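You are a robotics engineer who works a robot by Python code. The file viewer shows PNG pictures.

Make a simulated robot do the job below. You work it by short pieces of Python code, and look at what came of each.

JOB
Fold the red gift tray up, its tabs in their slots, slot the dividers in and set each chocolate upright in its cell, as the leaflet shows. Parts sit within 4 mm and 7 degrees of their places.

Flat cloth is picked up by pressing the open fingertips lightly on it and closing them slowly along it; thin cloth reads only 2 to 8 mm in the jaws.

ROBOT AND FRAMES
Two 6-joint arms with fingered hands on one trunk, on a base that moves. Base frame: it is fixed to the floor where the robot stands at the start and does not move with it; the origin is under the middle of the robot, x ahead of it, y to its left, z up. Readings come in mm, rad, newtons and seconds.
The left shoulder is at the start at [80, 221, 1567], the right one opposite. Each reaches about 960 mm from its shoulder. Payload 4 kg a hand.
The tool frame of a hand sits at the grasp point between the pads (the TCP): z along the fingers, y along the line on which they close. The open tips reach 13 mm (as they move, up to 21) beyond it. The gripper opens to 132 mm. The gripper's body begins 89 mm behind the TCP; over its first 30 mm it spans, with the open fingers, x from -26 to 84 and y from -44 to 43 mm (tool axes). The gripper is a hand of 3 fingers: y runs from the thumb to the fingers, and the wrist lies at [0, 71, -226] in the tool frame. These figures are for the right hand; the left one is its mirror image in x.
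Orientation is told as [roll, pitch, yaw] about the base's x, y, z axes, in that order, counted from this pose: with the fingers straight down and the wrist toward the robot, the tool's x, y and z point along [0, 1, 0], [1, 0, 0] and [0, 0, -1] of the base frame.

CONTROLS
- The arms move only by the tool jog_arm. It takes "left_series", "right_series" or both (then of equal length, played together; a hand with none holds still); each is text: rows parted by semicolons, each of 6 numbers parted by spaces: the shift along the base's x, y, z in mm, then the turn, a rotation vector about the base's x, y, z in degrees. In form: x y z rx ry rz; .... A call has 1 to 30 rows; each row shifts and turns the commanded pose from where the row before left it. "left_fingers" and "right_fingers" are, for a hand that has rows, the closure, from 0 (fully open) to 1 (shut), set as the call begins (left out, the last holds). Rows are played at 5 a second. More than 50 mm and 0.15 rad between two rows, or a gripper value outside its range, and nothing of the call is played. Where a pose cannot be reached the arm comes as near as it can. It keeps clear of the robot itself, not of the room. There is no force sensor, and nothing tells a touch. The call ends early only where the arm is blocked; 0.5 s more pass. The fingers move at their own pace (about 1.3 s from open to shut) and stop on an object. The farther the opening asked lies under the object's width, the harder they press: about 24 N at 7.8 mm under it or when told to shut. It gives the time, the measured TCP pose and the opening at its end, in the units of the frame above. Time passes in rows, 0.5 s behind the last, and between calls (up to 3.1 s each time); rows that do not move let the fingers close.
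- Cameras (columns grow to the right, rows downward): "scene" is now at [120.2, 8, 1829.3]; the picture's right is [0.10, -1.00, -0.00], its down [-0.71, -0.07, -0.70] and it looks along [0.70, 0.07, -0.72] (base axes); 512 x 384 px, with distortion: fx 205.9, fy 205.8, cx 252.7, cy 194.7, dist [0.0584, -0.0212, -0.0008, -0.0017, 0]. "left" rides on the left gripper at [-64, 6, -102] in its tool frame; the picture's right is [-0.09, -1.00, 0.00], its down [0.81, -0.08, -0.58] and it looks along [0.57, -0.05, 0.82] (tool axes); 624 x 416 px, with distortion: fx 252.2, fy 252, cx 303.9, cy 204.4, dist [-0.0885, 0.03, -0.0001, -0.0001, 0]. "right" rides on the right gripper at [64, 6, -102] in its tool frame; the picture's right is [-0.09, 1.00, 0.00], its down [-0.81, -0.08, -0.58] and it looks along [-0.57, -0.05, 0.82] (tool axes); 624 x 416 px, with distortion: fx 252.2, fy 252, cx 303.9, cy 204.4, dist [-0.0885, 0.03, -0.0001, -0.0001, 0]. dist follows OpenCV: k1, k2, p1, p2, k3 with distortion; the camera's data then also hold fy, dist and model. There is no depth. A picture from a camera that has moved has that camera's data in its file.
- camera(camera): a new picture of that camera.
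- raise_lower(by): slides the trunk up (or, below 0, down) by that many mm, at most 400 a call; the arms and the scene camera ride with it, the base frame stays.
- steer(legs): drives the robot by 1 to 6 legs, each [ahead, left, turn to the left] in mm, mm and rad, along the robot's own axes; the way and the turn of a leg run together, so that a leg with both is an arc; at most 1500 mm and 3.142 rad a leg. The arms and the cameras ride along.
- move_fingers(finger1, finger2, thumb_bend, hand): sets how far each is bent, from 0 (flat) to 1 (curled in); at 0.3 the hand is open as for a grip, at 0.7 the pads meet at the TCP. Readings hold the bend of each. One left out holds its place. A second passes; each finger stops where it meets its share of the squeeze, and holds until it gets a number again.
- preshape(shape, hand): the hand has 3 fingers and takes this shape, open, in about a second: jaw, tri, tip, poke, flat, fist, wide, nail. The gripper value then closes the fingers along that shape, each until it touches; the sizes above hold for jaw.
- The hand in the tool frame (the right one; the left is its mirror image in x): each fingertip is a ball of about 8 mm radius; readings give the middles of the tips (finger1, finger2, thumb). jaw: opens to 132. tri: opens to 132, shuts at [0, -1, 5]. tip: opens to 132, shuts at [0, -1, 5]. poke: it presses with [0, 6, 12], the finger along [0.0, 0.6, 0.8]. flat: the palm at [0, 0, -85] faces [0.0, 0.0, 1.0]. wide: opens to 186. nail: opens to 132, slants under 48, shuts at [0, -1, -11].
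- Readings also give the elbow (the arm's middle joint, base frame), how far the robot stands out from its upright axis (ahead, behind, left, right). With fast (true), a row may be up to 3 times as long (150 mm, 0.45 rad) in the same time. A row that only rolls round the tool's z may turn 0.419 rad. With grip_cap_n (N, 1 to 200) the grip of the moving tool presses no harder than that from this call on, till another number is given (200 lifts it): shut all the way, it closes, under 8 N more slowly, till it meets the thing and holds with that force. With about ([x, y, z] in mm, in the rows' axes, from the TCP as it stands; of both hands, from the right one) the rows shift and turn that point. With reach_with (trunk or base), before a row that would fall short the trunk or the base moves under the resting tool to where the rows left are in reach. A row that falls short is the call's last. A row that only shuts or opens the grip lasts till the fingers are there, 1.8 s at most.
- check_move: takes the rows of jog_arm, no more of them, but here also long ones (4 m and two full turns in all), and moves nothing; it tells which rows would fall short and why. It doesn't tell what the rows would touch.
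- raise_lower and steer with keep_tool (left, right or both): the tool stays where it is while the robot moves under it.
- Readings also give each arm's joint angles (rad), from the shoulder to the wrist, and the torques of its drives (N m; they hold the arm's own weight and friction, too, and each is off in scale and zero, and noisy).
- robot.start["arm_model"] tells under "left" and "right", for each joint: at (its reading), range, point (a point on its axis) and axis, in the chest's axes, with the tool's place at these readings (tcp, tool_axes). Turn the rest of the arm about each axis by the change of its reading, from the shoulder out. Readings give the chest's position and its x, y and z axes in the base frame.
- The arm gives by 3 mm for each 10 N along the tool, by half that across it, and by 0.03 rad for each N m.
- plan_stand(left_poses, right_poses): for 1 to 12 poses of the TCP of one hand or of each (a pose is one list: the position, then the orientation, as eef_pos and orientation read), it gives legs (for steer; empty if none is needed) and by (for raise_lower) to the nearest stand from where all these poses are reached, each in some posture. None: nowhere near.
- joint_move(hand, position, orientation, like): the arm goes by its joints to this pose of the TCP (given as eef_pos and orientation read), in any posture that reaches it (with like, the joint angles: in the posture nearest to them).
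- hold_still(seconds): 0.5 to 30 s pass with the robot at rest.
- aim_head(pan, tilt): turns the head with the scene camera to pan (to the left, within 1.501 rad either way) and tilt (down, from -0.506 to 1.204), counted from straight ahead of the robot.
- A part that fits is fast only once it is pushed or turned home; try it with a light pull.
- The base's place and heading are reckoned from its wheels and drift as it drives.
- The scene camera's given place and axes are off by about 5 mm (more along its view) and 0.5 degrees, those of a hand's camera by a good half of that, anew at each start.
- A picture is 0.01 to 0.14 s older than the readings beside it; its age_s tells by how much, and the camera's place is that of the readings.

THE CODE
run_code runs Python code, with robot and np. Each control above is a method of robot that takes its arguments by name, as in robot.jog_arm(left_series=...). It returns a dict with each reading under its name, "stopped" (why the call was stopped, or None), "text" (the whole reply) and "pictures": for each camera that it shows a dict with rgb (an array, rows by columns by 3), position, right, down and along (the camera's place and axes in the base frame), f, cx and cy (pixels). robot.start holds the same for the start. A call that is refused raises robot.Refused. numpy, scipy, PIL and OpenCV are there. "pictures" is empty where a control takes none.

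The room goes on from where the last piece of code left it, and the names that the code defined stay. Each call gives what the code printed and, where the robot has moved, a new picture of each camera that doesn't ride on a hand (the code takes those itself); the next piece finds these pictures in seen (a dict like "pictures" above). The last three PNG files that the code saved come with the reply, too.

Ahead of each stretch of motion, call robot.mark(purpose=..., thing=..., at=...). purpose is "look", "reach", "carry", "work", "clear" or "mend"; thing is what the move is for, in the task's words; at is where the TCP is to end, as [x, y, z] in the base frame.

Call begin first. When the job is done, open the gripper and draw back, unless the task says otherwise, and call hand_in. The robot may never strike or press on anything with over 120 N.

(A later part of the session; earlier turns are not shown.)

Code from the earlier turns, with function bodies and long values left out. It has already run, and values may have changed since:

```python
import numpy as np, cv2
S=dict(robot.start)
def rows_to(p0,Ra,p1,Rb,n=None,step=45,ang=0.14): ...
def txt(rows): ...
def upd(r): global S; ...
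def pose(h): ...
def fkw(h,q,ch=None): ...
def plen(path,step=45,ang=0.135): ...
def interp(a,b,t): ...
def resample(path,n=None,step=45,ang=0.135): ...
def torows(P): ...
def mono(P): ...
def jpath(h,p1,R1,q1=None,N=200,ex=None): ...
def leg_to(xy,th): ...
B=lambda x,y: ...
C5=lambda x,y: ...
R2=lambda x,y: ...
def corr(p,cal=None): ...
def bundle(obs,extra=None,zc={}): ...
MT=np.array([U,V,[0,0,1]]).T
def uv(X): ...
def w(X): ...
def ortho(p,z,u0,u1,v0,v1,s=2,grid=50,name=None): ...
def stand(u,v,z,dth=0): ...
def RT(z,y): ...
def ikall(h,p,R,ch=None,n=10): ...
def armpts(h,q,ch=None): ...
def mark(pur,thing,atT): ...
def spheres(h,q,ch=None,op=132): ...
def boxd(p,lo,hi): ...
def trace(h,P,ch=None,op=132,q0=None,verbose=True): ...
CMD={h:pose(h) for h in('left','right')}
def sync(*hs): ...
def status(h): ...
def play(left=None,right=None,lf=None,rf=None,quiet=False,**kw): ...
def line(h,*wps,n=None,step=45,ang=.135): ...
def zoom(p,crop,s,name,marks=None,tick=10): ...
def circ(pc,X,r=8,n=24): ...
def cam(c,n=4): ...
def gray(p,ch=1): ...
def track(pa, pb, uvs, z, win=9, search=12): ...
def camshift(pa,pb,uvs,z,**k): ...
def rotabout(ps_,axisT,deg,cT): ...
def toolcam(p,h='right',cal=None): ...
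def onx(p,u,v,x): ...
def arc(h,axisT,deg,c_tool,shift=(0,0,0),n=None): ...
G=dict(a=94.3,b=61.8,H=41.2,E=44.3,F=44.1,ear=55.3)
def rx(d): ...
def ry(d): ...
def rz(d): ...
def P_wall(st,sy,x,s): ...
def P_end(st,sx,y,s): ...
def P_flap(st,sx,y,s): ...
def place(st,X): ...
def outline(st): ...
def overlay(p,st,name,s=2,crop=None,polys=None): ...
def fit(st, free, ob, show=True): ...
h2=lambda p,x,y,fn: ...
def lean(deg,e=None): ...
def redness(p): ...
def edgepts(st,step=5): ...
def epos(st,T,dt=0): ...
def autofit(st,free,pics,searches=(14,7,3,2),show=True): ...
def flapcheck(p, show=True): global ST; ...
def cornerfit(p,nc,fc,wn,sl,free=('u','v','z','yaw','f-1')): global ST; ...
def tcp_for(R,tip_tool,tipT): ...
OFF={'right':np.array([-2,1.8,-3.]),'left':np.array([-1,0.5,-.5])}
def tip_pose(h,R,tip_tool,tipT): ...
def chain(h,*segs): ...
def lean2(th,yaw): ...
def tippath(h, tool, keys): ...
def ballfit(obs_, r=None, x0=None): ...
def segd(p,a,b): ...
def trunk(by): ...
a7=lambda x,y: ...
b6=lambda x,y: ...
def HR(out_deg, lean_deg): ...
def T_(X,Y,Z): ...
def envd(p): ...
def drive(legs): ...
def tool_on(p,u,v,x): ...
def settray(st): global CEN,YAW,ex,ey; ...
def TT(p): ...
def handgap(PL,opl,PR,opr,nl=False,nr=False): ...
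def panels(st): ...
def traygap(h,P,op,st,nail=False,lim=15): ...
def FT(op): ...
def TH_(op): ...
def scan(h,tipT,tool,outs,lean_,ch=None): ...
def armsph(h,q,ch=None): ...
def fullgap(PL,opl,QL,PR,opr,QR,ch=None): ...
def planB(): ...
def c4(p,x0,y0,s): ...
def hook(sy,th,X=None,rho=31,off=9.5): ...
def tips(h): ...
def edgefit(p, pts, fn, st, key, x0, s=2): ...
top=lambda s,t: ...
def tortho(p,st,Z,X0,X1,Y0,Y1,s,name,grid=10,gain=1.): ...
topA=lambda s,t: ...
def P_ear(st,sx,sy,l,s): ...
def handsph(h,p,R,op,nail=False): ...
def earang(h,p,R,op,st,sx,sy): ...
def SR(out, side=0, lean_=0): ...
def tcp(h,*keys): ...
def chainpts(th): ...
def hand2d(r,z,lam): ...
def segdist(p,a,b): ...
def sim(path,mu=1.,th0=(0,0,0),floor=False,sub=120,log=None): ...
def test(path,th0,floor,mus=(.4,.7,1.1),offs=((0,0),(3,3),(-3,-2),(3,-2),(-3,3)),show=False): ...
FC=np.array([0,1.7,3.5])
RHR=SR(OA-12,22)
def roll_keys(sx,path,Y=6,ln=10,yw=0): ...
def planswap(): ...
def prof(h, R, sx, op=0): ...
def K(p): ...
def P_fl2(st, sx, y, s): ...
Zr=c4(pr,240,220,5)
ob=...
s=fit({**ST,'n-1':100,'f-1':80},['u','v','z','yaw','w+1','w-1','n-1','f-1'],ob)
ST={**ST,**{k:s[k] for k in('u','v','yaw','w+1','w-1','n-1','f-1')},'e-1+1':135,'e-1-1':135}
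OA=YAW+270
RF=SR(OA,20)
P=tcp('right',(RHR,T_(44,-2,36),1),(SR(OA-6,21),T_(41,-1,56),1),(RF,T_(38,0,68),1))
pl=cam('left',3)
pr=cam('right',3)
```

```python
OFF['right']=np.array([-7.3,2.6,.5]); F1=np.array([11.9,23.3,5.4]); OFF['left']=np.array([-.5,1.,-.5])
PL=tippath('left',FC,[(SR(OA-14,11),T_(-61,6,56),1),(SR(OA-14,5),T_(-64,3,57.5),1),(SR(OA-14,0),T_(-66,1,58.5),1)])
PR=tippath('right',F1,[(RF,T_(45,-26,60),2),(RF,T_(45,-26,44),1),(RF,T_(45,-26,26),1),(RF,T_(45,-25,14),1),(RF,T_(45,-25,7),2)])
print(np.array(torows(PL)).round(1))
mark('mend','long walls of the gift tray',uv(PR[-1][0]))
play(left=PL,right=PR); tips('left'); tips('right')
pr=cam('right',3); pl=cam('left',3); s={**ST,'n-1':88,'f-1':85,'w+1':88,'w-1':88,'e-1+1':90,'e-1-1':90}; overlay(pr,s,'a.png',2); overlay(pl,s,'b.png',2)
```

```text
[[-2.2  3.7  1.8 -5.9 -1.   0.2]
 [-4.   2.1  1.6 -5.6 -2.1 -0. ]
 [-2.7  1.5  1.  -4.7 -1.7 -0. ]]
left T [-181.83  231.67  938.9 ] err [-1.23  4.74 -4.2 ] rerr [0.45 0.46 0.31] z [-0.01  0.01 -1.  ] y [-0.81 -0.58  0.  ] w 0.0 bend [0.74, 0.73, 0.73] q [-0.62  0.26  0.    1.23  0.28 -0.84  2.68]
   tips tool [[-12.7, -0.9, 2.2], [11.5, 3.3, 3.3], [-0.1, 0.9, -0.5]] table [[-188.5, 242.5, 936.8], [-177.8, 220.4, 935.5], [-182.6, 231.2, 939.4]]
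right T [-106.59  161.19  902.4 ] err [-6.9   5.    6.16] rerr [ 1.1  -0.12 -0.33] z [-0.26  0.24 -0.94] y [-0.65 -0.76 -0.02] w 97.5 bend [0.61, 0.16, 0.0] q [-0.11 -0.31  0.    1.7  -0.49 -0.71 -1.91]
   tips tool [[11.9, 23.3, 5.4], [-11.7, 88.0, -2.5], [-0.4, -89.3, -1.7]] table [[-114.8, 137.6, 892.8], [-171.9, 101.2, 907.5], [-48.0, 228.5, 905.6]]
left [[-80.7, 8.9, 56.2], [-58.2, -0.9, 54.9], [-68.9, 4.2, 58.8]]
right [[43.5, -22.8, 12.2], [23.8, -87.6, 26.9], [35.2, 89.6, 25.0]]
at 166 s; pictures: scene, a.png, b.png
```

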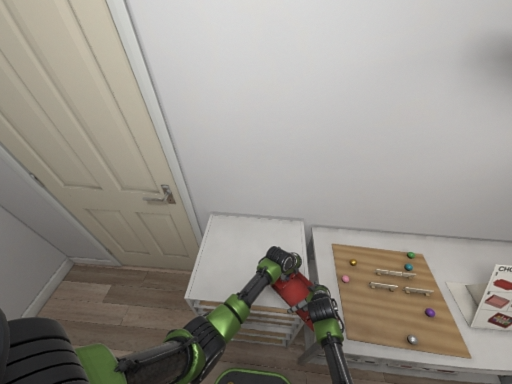

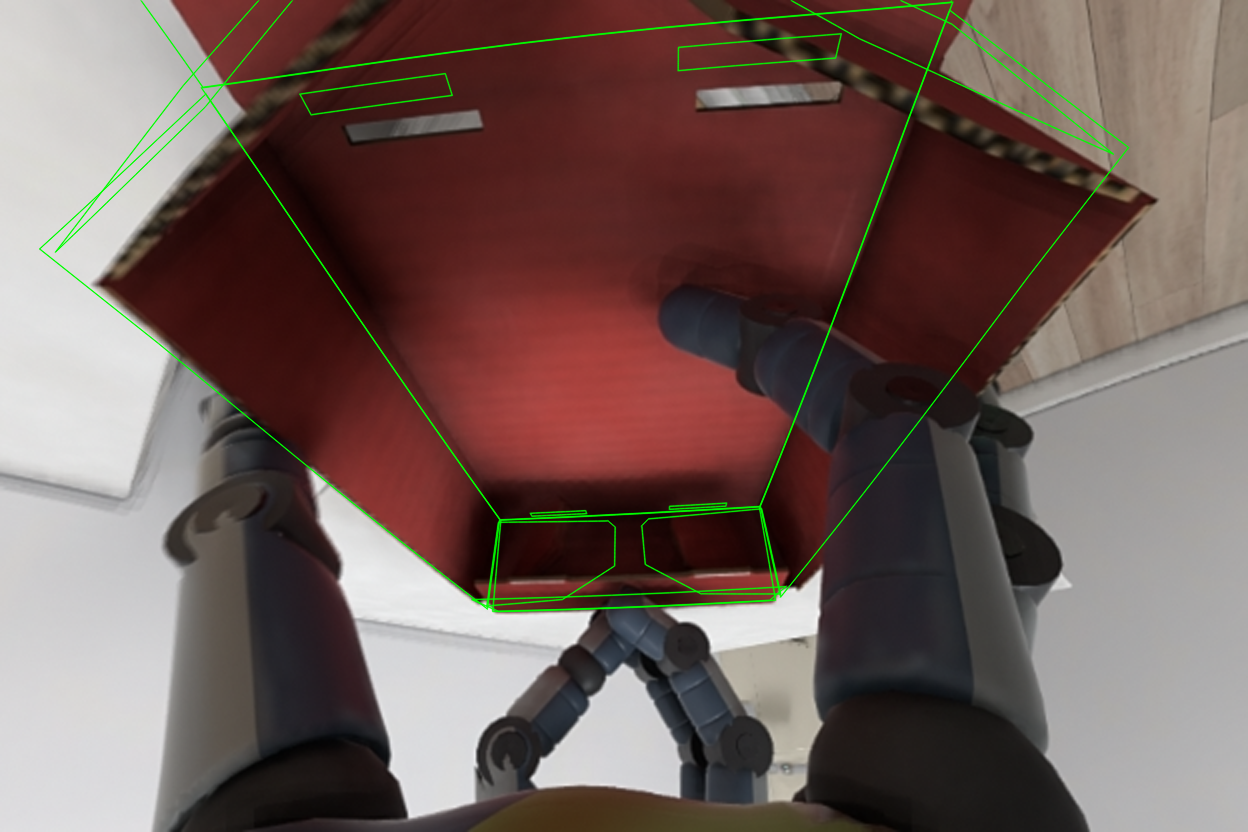

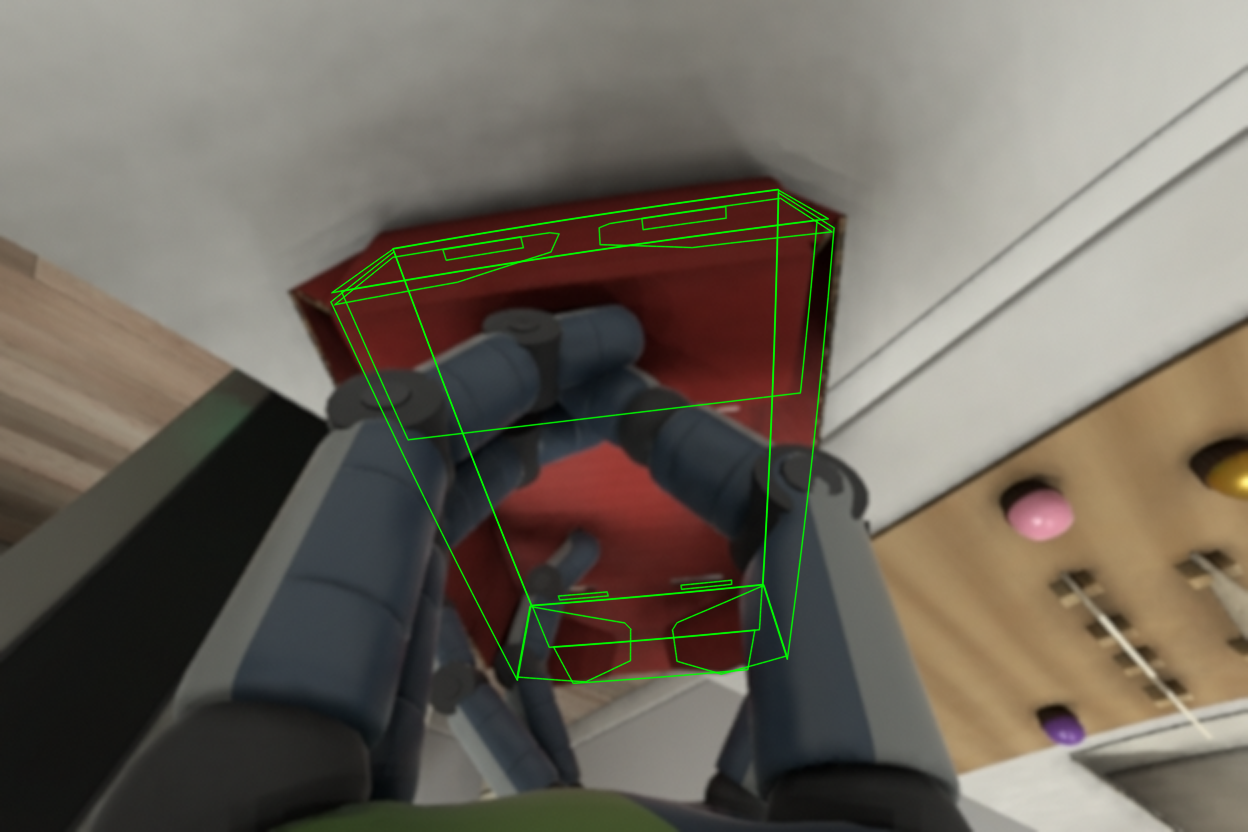

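```python
zoom(pr,(220,235,420,325),6,'c.png'); zoom(pl,(130,80,440,230),4,'b.png',tick=20)
ob=[h2(pr,349,134,lambda s:[91.7,45.1,0]),h2(pr,481,120,lambda s:[91.7,19.2,0]),h2(pr,697,101,lambda s:[91.7,-19.2,0]),h2(pr,840,92,lambda s:[91.7,-45.1,0]),h2(pr,1155,200,lambda s:P_wall(s,-1,94,G['H'])),h2(pr,97,285,lambda s:P_wall(s,1,94,G['H'])),
h2(pr,510,583,lambda s:P_fl2(s,-1,42,41.5)),h2(pr,750,574,lambda s:P_fl2(s,-1,-42,41.5)),h2(pr,495,611,lambda s:P_fl2(s,-1,58,0)),h2(pr,775,601,lambda s:P_fl2(s,-1,-58,0)),
h2(pl,738,408,lambda s:P_fl2(s,-1,42,41.5)),h2(pl,292,292,lambda s:P_wall(s,-1,-94,G['H'])),h2(pl,845,216,lambda s:P_wall(s,1,-94,G['H'])),h2(pl,672,580,lambda s:[91.7,19.2,0]),h2(pl,722,576,lambda s:[91.7,45.1,0]),h2(pl,770,178,lambda s:[-96.2,60.9,0]),h2(pl,383,233,lambda s:[-96.2,-60.9,0])]
s=fit({**ST,'n-1':98,'f-1':82},['u','v','z','yaw','w+1','w-1','n-1','f-1'],ob); print(P_fl2(s,-1,0,0),P_fl2(s,-1,0,39.8))
ST={**ST,**{k:s[k] for k in('u','v','yaw','w+1','w-1','n-1','f-1')}}; settray(ST); tips('left'); tips('right')
```

```text
{'u': -139.4, 'v': 185.4, 'z': 880.5, 'yaw': -41.2, 'w+1': 83.4, 'w-1': 79.0, 'n-1': 101.7, 'f-1': 78.5} res [4.7 2.6 2.8 5.2 2.6 1.5 0.2 1.5 0.7 0.4 1.  4.5 4.7 0.2 0.8 4.1 3.2]
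[-84.26   0.    44.  ] [-44.46   0.    43.86]
left [[-74.6, 10.6, 56.2], [-52.0, 1.0, 54.9], [-62.7, 6.0, 58.8]]
right [[50.0, -19.7, 12.2], [31.1, -84.7, 26.9], [40.3, 92.7, 25.0]]
at 166 s; pictures: c.png, b.png
```

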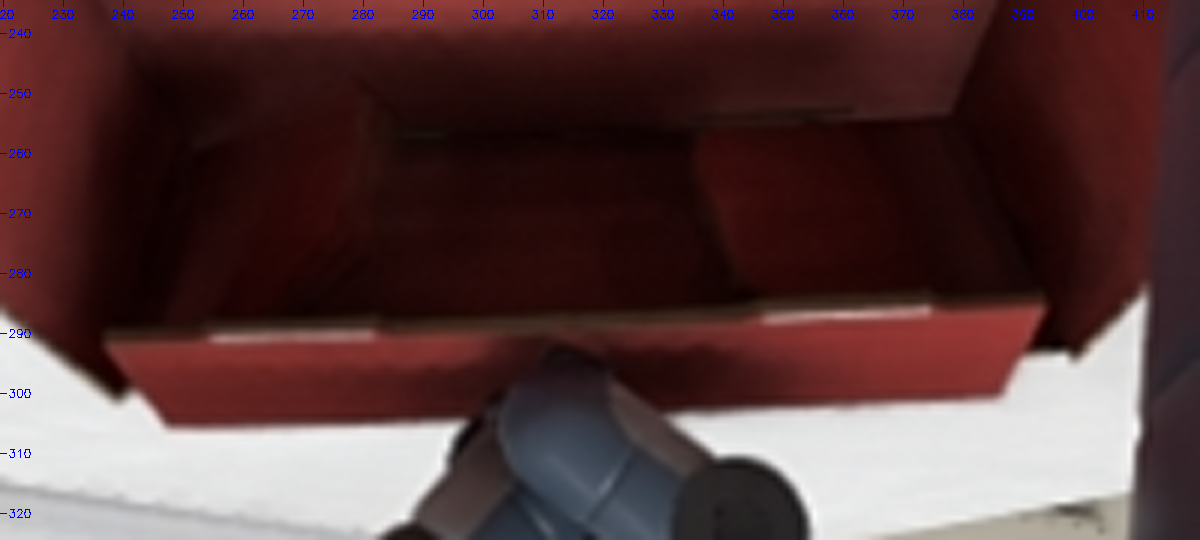

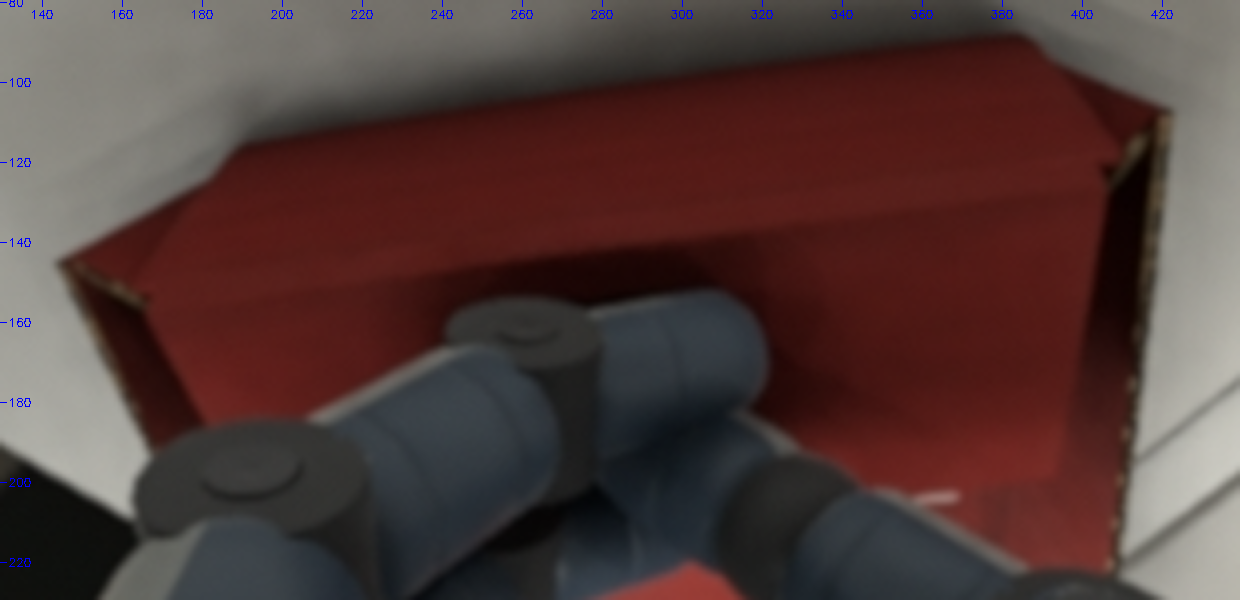

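```python
OFF['left']=np.array([-1.2,4.5,-4.]); OA=YAW+270; FC=np.array([0,1.2,2.8])
PL=tippath('left',FC,[(SR(OA-14,-2),T_(-66,5,61),1),(SR(OA-14,-4),T_(-69,4,63),1)])
print(np.array(torows(PL)).round(1))
play(left=PL); tips('left')
pr=cam('right',3); pl=cam('left',3); zoom(pr,(220,235,420,325),6,'c.png'); zoom(pl,(130,80,440,230),4,'b.png',tick=20)
```

```text
[[-1.7  3.2  5.3 -1.9 -0.7 -0.7]
 [-2.   2.6  2.  -1.9 -0.7 -0. ]]
left T [-190.04  232.27  944.4 ] err [-3.42  2.08 -6.01] rerr [-0.02  0.4   0.09] z [ 0.05 -0.05 -1.  ] y [-0.82 -0.57 -0.01] w 0.0 bend [0.74, 0.73, 0.73] q [-0.56  0.26  0.    1.24  0.4  -0.89  2.6 ]
   tips tool [[-11.7, 0.7, 3.5], [12.2, 1.9, 2.4], [-0.1, 0.9, -0.5]] table [[-197.1, 241.3, 940.2], [-184.5, 221.1, 942.8], [-190.9, 231.9, 944.9]]
left [[-80.3, 4.0, 59.6], [-57.5, -2.9, 62.2], [-69.3, 1.0, 64.3]]
at 168 s; pictures: scene, c.png, b.png
```

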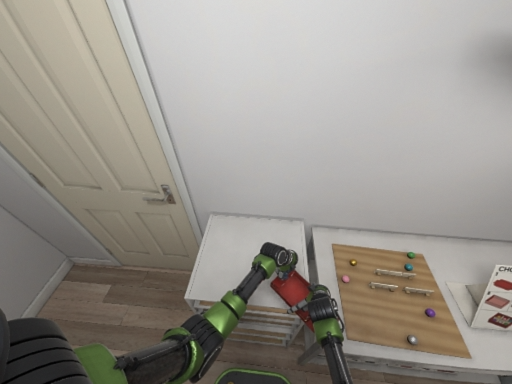

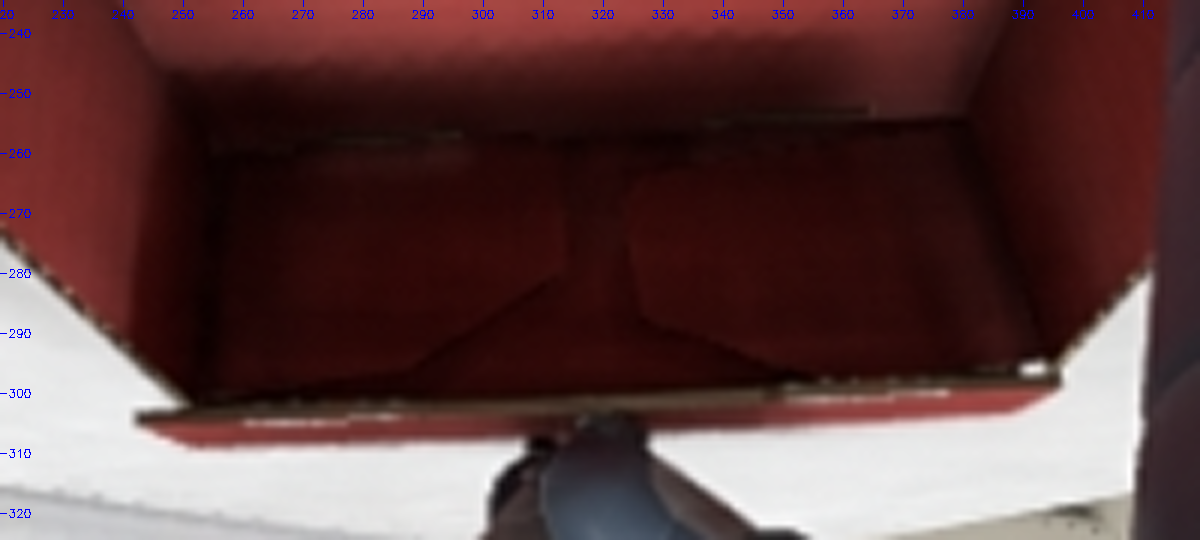

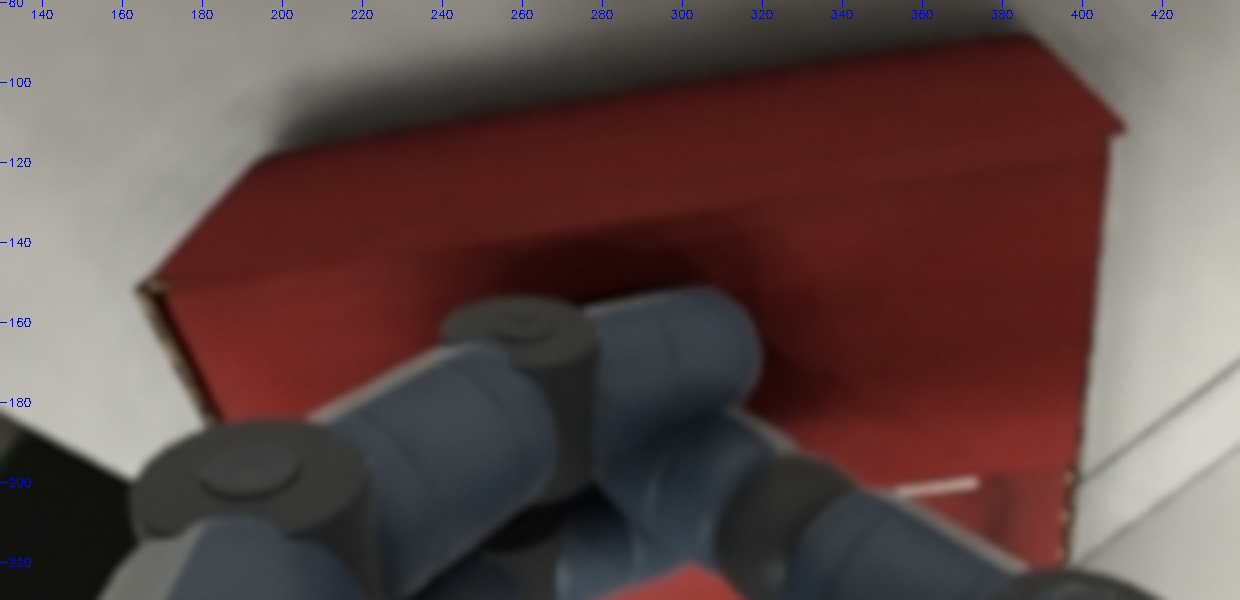

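```python
Zr=c4(pr,220,235,6); Zl=c4(pl,130,80,4)
zoom(pr,(0,0,624,416),2,'a.png',tick=50)
ob=[Zr(136,416,lambda s:P_fl2(s,-1,55.2,39.8)),Zr(1061,378,lambda s:P_fl2(s,-1,-55.2,39.8)),Zr(192,402,lambda s:P_wall(s,1,-94,G['H'])),Zr(1056,364,lambda s:P_wall(s,-1,-94,G['H'])),Zr(190,448,lambda s:P_fl2(s,-1,58,0)),Zr(1012,411,lambda s:P_fl2(s,-1,-58,0)),Zr(465,135,lambda s:[-91.7,19.2,0]),Zr(872,110,lambda s:[-91.7,-45.1,0]),
Zl(977,482,lambda s:P_fl2(s,-1,42,41.5)),Zl(137,290,lambda s:P_wall(s,-1,-94,G['H'])),Zl(1126,129,lambda s:P_end(s,-1,60.9,G['E'])),Zl(1030,35,lambda s:[-97,60.9,0]),Zl(265,158,lambda s:[-97,-60.9,0])]
s=fit({**ST,'n-1':90,'f-1':82},['u','v','z','yaw','w+1','w-1','n-1','f-1'],ob); print(P_fl2(s,-1,0,0),P_fl2(s,-1,0,39.8)); status('right')
overlay(pl,{**s,'e-1+1':90,'e-1-1':90},'b.png',2)
```

```text
{'u': -140.1, 'v': 182.0, 'z': 880.5, 'yaw': -41.2, 'w+1': 94.5, 'w-1': 82.9, 'n-1': 89.3, 'f-1': 82.8} res [1.5 1.9 1.9 2.  1.1 2.4 2.  1.4 1.6 1.5 2.4 1.5 0.4]
[-93.82   0.    45.43] [-54.4    0.    50.87]
right T [-105.75  161.54  902.6 ] err [-6.06  5.34  6.36] rerr [ 1.01  0.03 -0.33] z [-0.26  0.24 -0.94] y [-0.65 -0.76 -0.01] w 87.8 bend [0.6, 0.16, 0.01] q [-0.11 -0.31  0.    1.7  -0.48 -0.71 -1.92]
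   tips tool [[11.6, 23.8, 5.6], [-11.0, 88.5, -1.9], [0.4, -77.9, 4.2]] table [[-114.5, 137.8, 893.0], [-171.0, 100.9, 907.1], [-55.6, 221.2, 899.5]]
at 168 s; pictures: a.png, b.png
```

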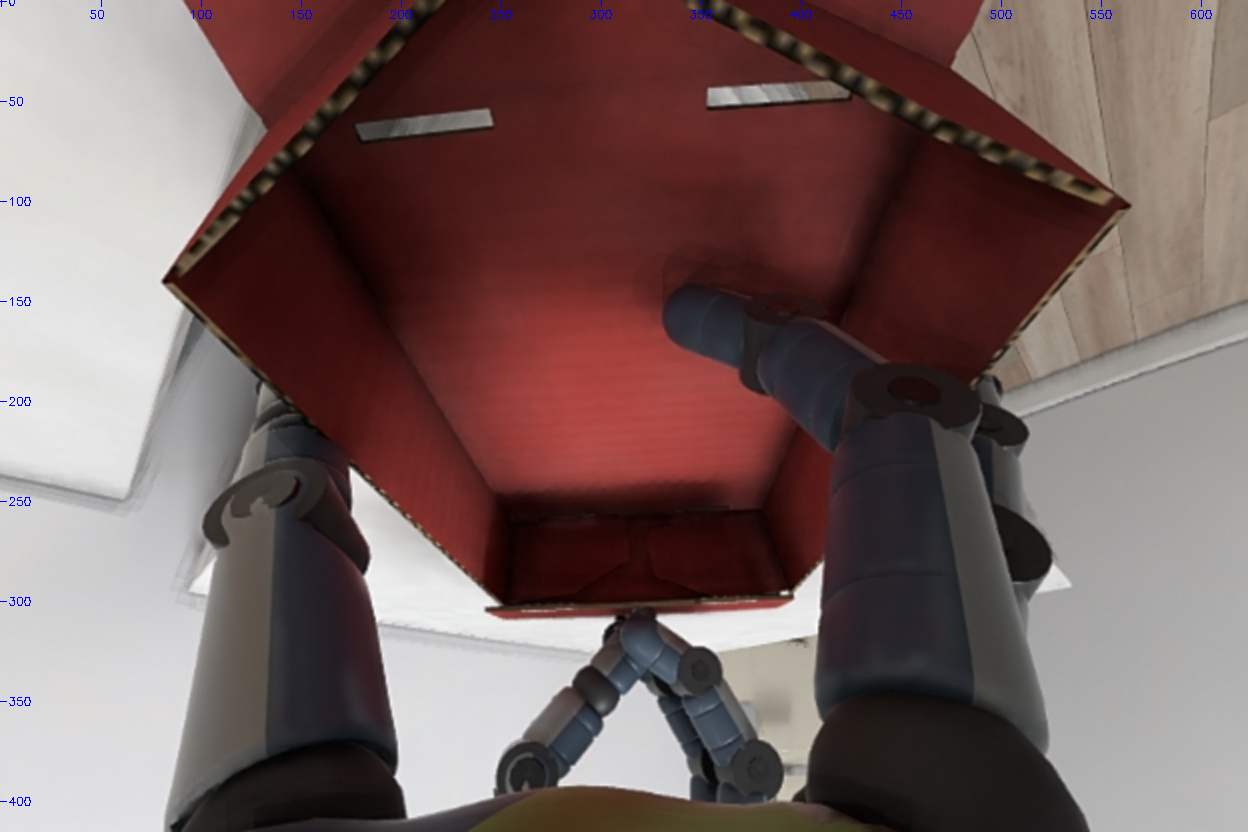

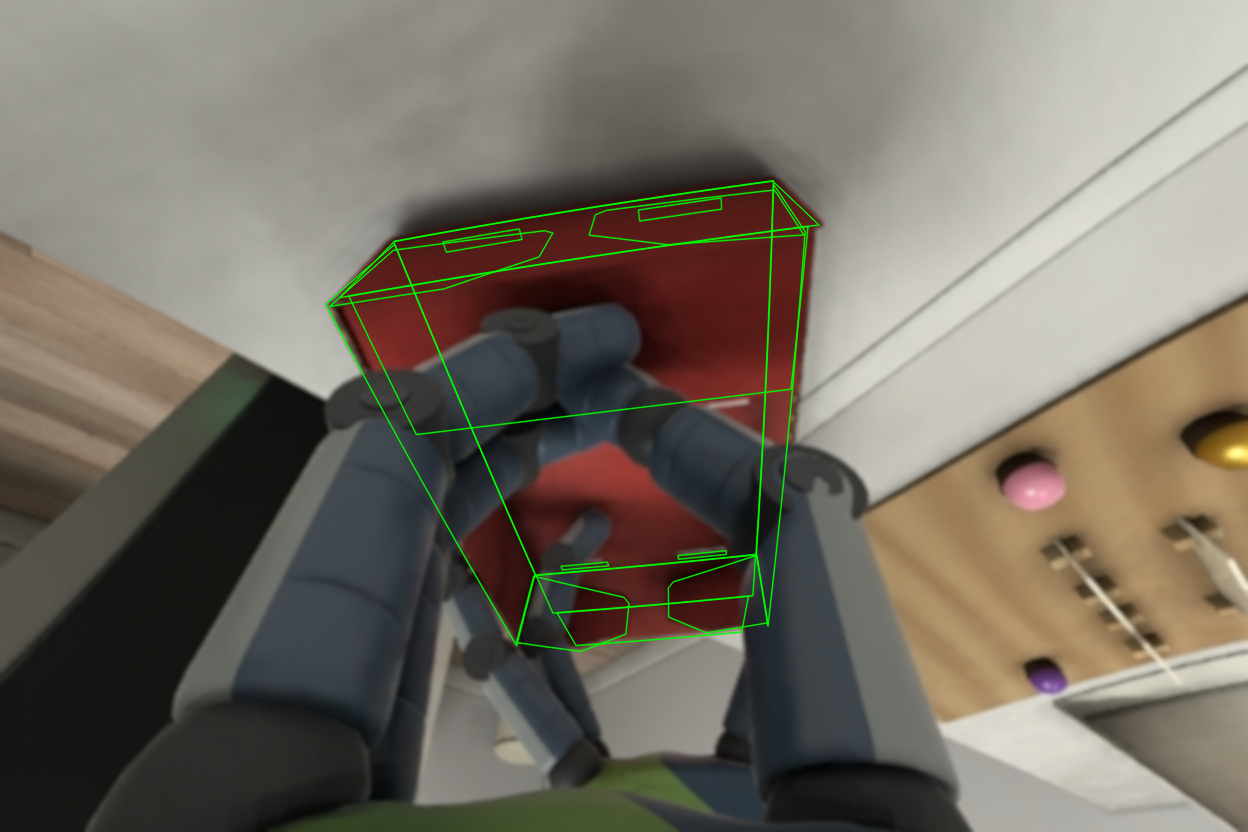

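```python
ST={**ST,**{k:s[k] for k in('u','v','yaw','w+1','w-1','n-1','f-1')},'e-1+1':90,'e-1-1':90}; settray(ST); OA=YAW+270; tips('right')
r=upd(robot.move_fingers(finger2=.215,thumb_bend=.32,hand='right')); status('right'); tips('right')
pr=cam('right',3); pl=cam('left',3); s={**ST,'w+1':89,'w-1':89}; overlay(pr,s,'a.png',2); zoom(pr,(220,235,420,325),6,'c.png'); zoom(pl,(130,80,440,230),4,'b.png',tick=20)
```

```text
right [[48.3, -16.4, 12.4], [30.1, -81.4, 26.5], [37.8, 85.2, 18.9]]
right T [-108.33  160.    902.5 ] err [-8.64  3.8   6.26] rerr [ 0.8   0.14 -0.05] z [-0.26  0.24 -0.94] y [-0.65 -0.76 -0.01] w 96.2 bend [0.62, 0.24, 0.17] q [-0.11 -0.31  0.    1.7  -0.48 -0.71 -1.92]
   tips tool [[12.2, 21.9, 4.4], [-12.3, 80.2, 2.4], [0.1, -87.6, -3.0]] table [[-115.0, 137.0, 893.9], [-169.9, 107.1, 903.9], [-50.5, 225.7, 906.1]]
right [[48.5, -17.3, 13.3], [26.8, -75.9, 23.3], [38.7, 92.0, 25.5]]
at 169 s; pictures: scene, a.png, c.png, b.png
```

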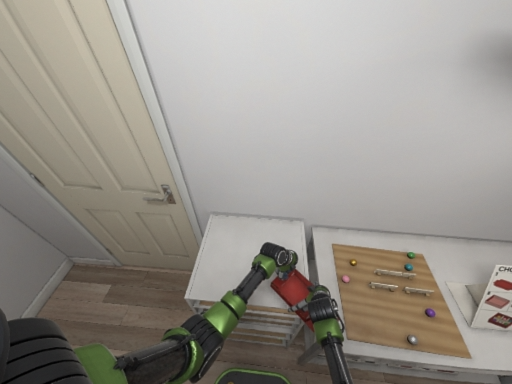

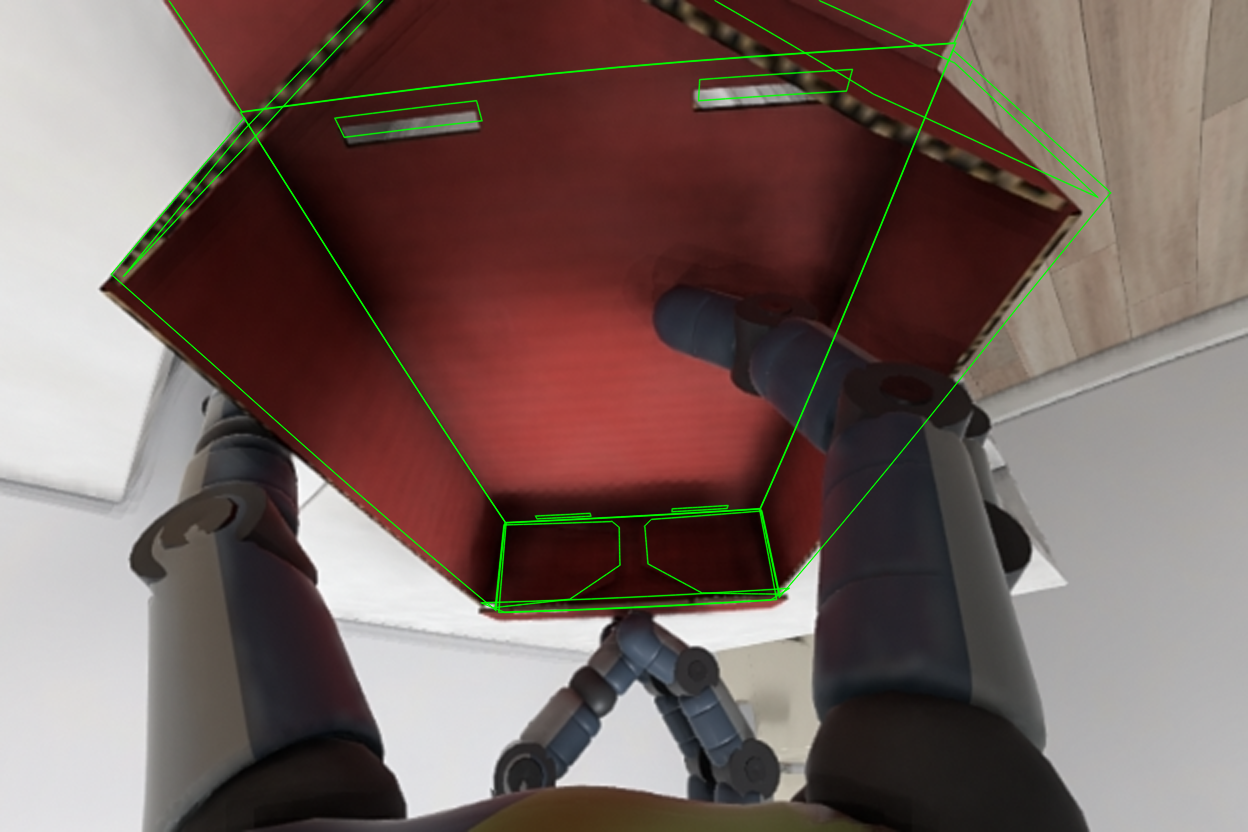

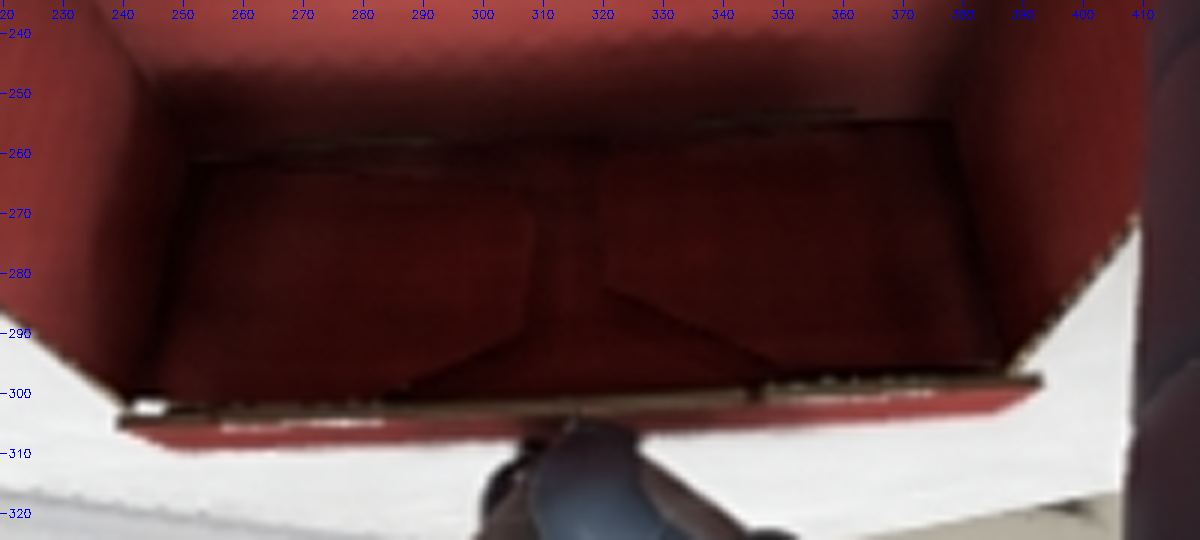

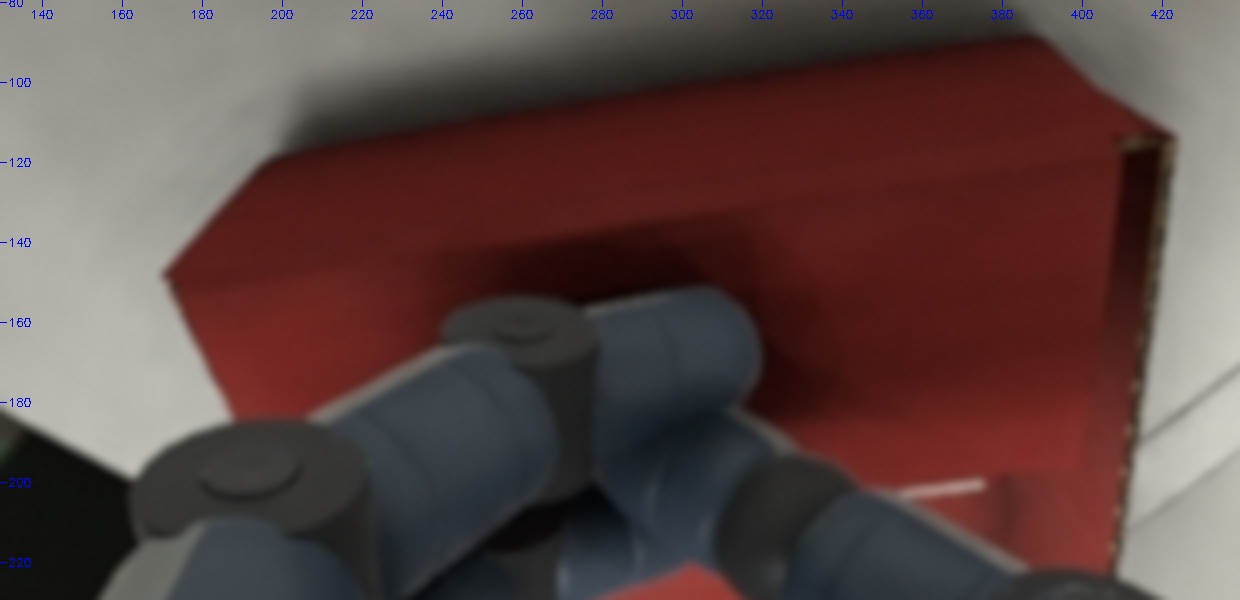

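```python
r=upd(robot.hold_still(seconds=1.0)); status('right'); tips('right')
pr=cam('right',3); pl=cam('left',3); overlay(pr,s,'a.png',2); zoom(pr,(220,235,420,325),6,'c.png'); zoom(pl,(130,80,440,230),4,'b.png',tick=20)
```

```text
right T [-108.03  160.28  902.4 ] err [-8.34  4.09  6.16] rerr [ 0.92  0.11 -0.28] z [-0.26  0.24 -0.94] y [-0.65 -0.76 -0.01] w 96.7 bend [0.61, 0.21, 0.17] q [-0.11 -0.31  0.    1.7  -0.48 -0.71 -1.92]
   tips tool [[12.2, 21.9, 4.4], [-12.6, 83.2, 1.3], [0.0, -88.9, -3.4]] table [[-114.8, 137.3, 893.7], [-171.7, 105.3, 904.7], [-49.0, 226.7, 906.6]]
right [[48.4, -16.9, 13.1], [26.7, -78.5, 24.1], [39.1, 93.7, 26.0]]
at 170 s; pictures: scene, a.png, c.png, b.png
```

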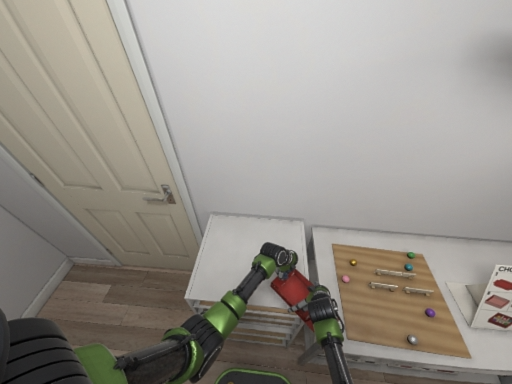

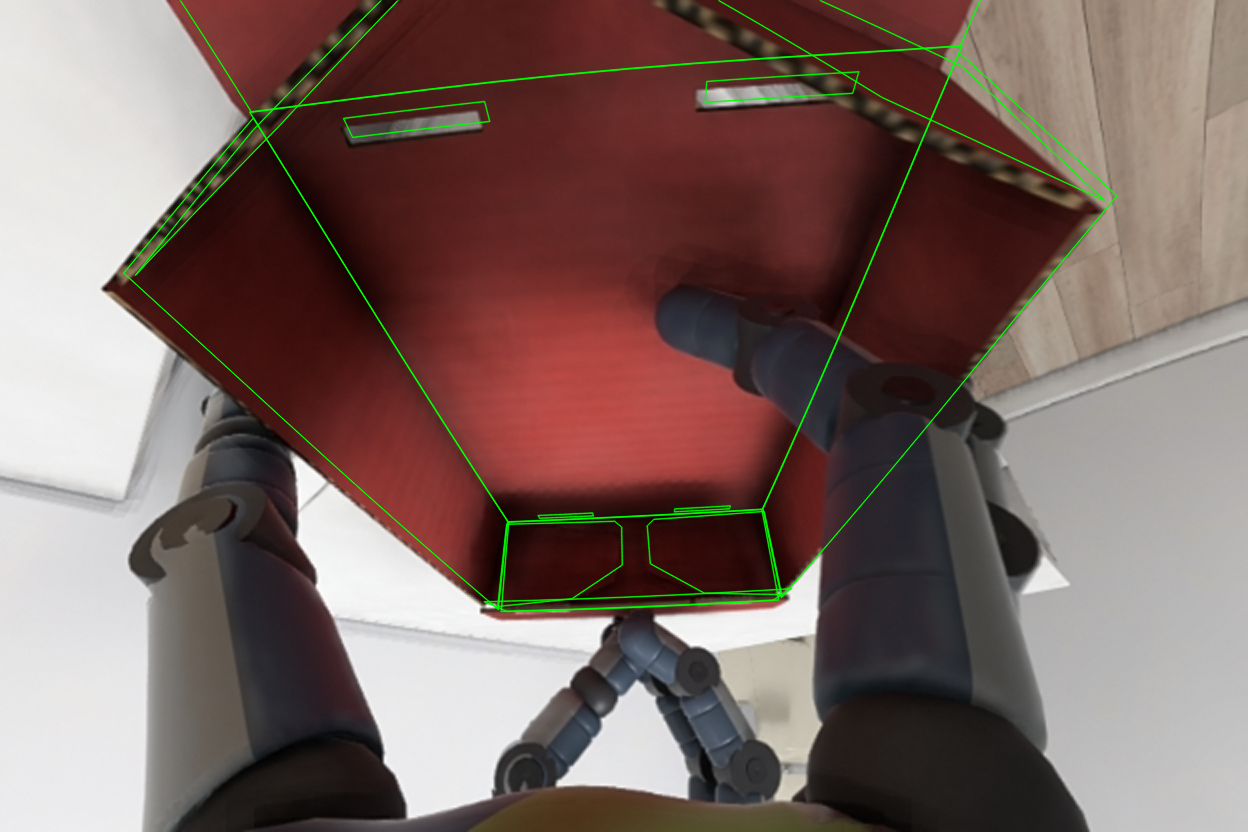

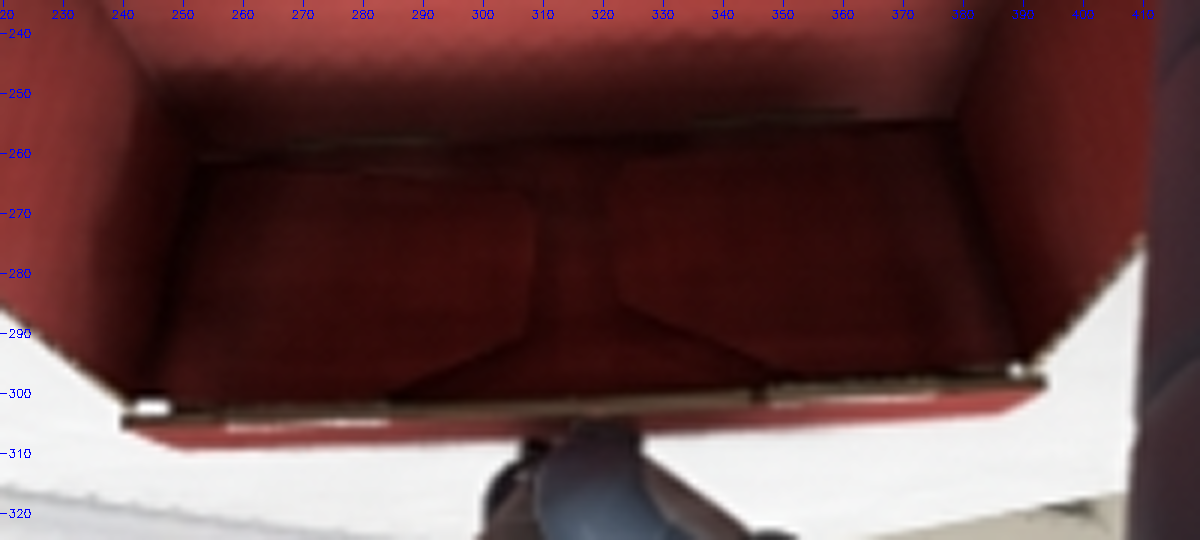

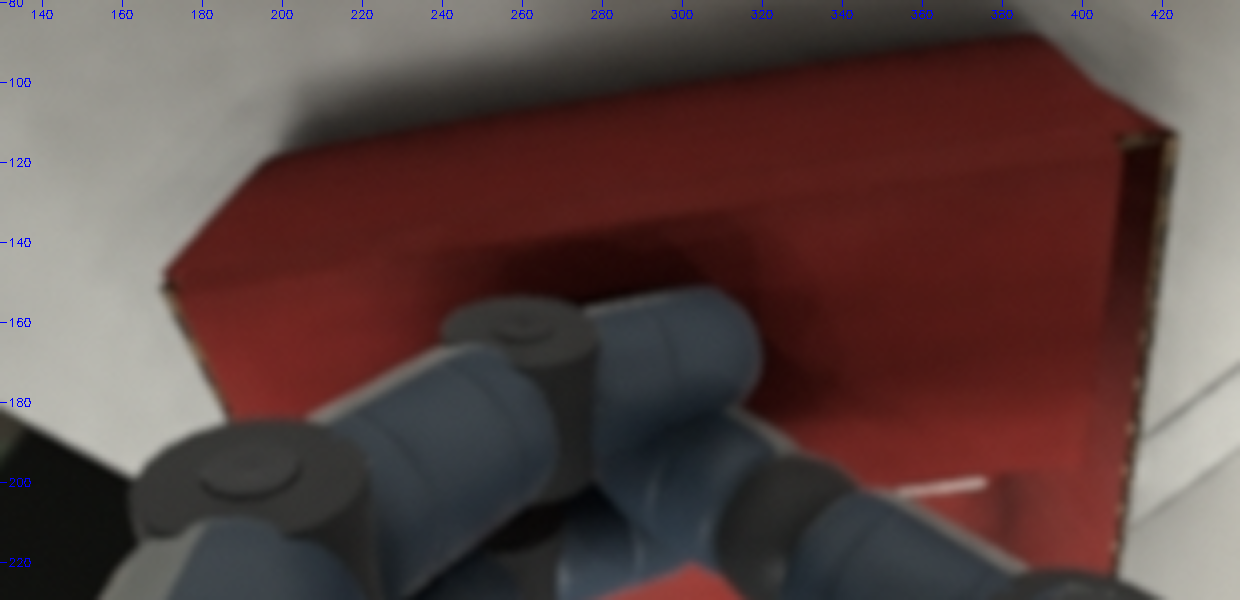

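```python
r=upd(robot.move_fingers(thumb_bend=.25,hand='right')); status('right'); tips('right')
pr=cam('right',3); pl=cam('left',3); zoom(pr,(220,235,420,325),6,'c.png'); zoom(pl,(130,80,440,230),4,'b.png',tick=20); tips('left')
```

```text
right T [-107.15  160.76  900.2 ] err [-7.46  4.57  3.96] rerr [ 0.71  0.21 -0.05] z [-0.26  0.23 -0.94] y [-0.65 -0.76 -0.01] w 83.7 bend [0.61, 0.25, 0.3] q [-0.11 -0.31  0.    1.7  -0.47 -0.71 -1.93]
   tips tool [[12.1, 22.1, 6.0], [-11.9, 79.4, 2.8], [0.5, -76.5, 3.8]] table [[-114.5, 138.0, 890.2], [-168.0, 108.4, 901.2], [-58.0, 219.4, 897.0]]
right [[48.2, -16.2, 9.6], [27.4, -73.8, 20.6], [37.1, 82.3, 16.4]]
left [[-82.6, 8.2, 60.1], [-59.9, 1.3, 62.7], [-71.7, 5.3, 64.8]]
at 172 s; pictures: scene, c.png, b.png
```

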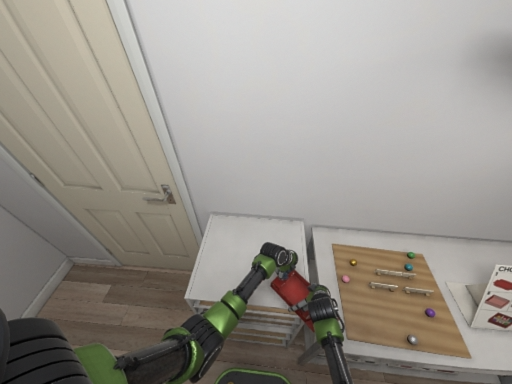

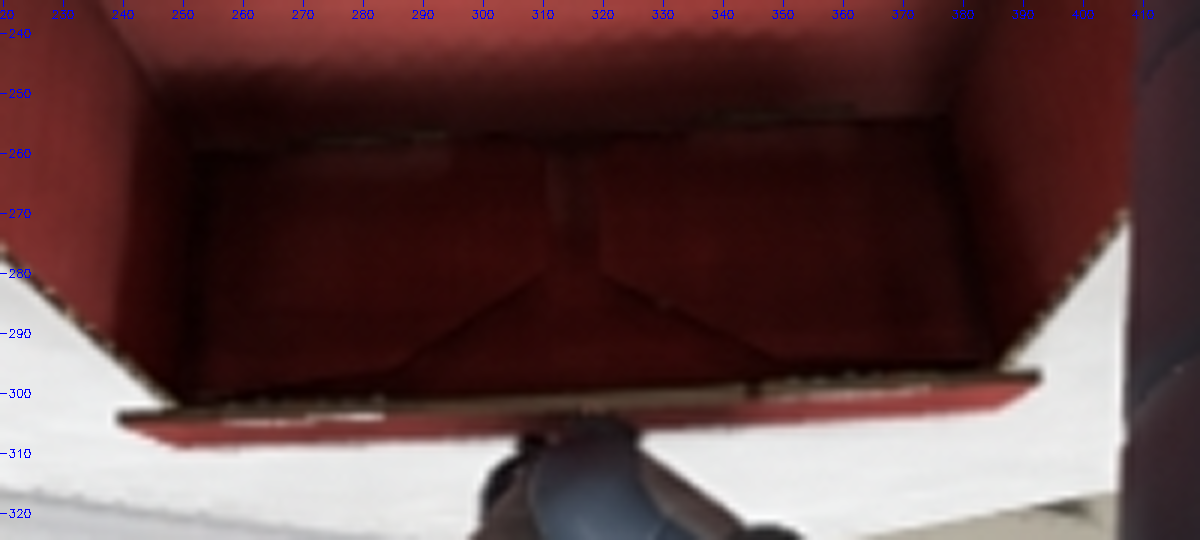

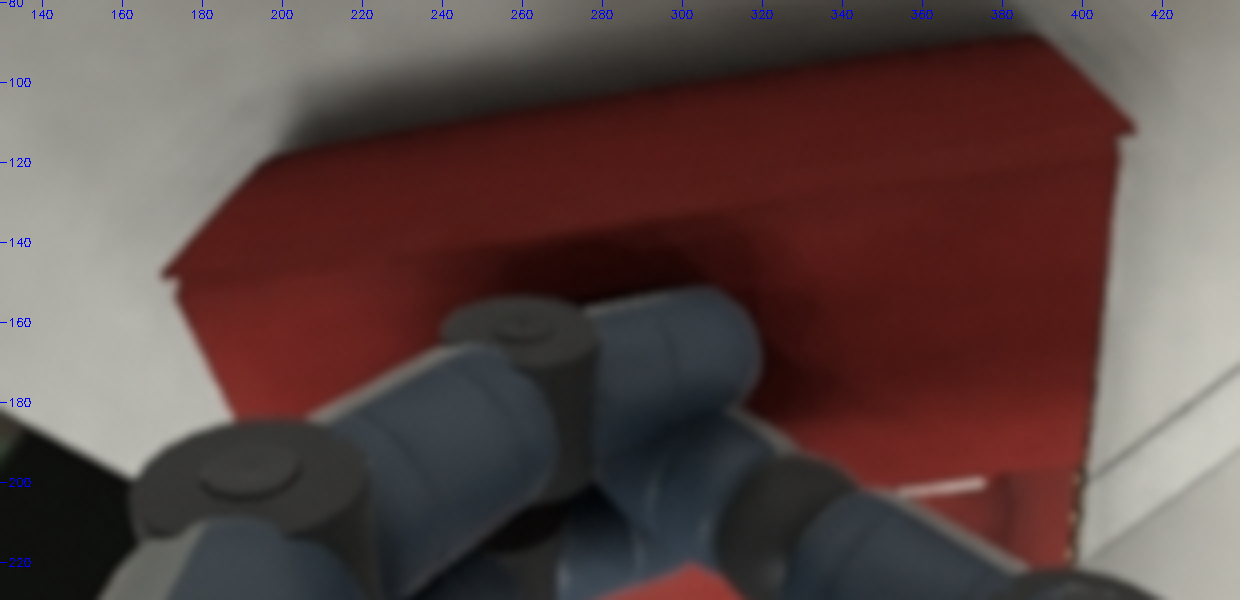

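```python
r=upd(robot.hold_still(seconds=1.0)); status('right'); tips('right')
pr=cam('right',3); pl=cam('left',3); zoom(pr,(220,235,420,325),6,'c.png'); zoom(pl,(130,80,440,230),4,'b.png',tick=20)
```

```text
right T [-107.07  160.81  900.2 ] err [-7.38  4.62  3.96] rerr [ 0.63  0.29 -0.05] z [-0.26  0.23 -0.94] y [-0.65 -0.76 -0.  ] w 83.6 bend [0.61, 0.26, 0.3] q [-0.11 -0.31  0.    1.7  -0.47 -0.71 -1.93]
   tips tool [[12.1, 22.1, 6.0], [-12.2, 77.4, 3.8], [0.5, -76.5, 3.8]] table [[-114.4, 138.1, 890.2], [-167.1, 110.4, 900.6], [-57.9, 219.5, 896.9]]
right [[48.2, -16.1, 9.6], [26.8, -71.7, 20.0], [37.2, 82.4, 16.3]]
at 173 s; pictures: scene, c.png, b.png
```

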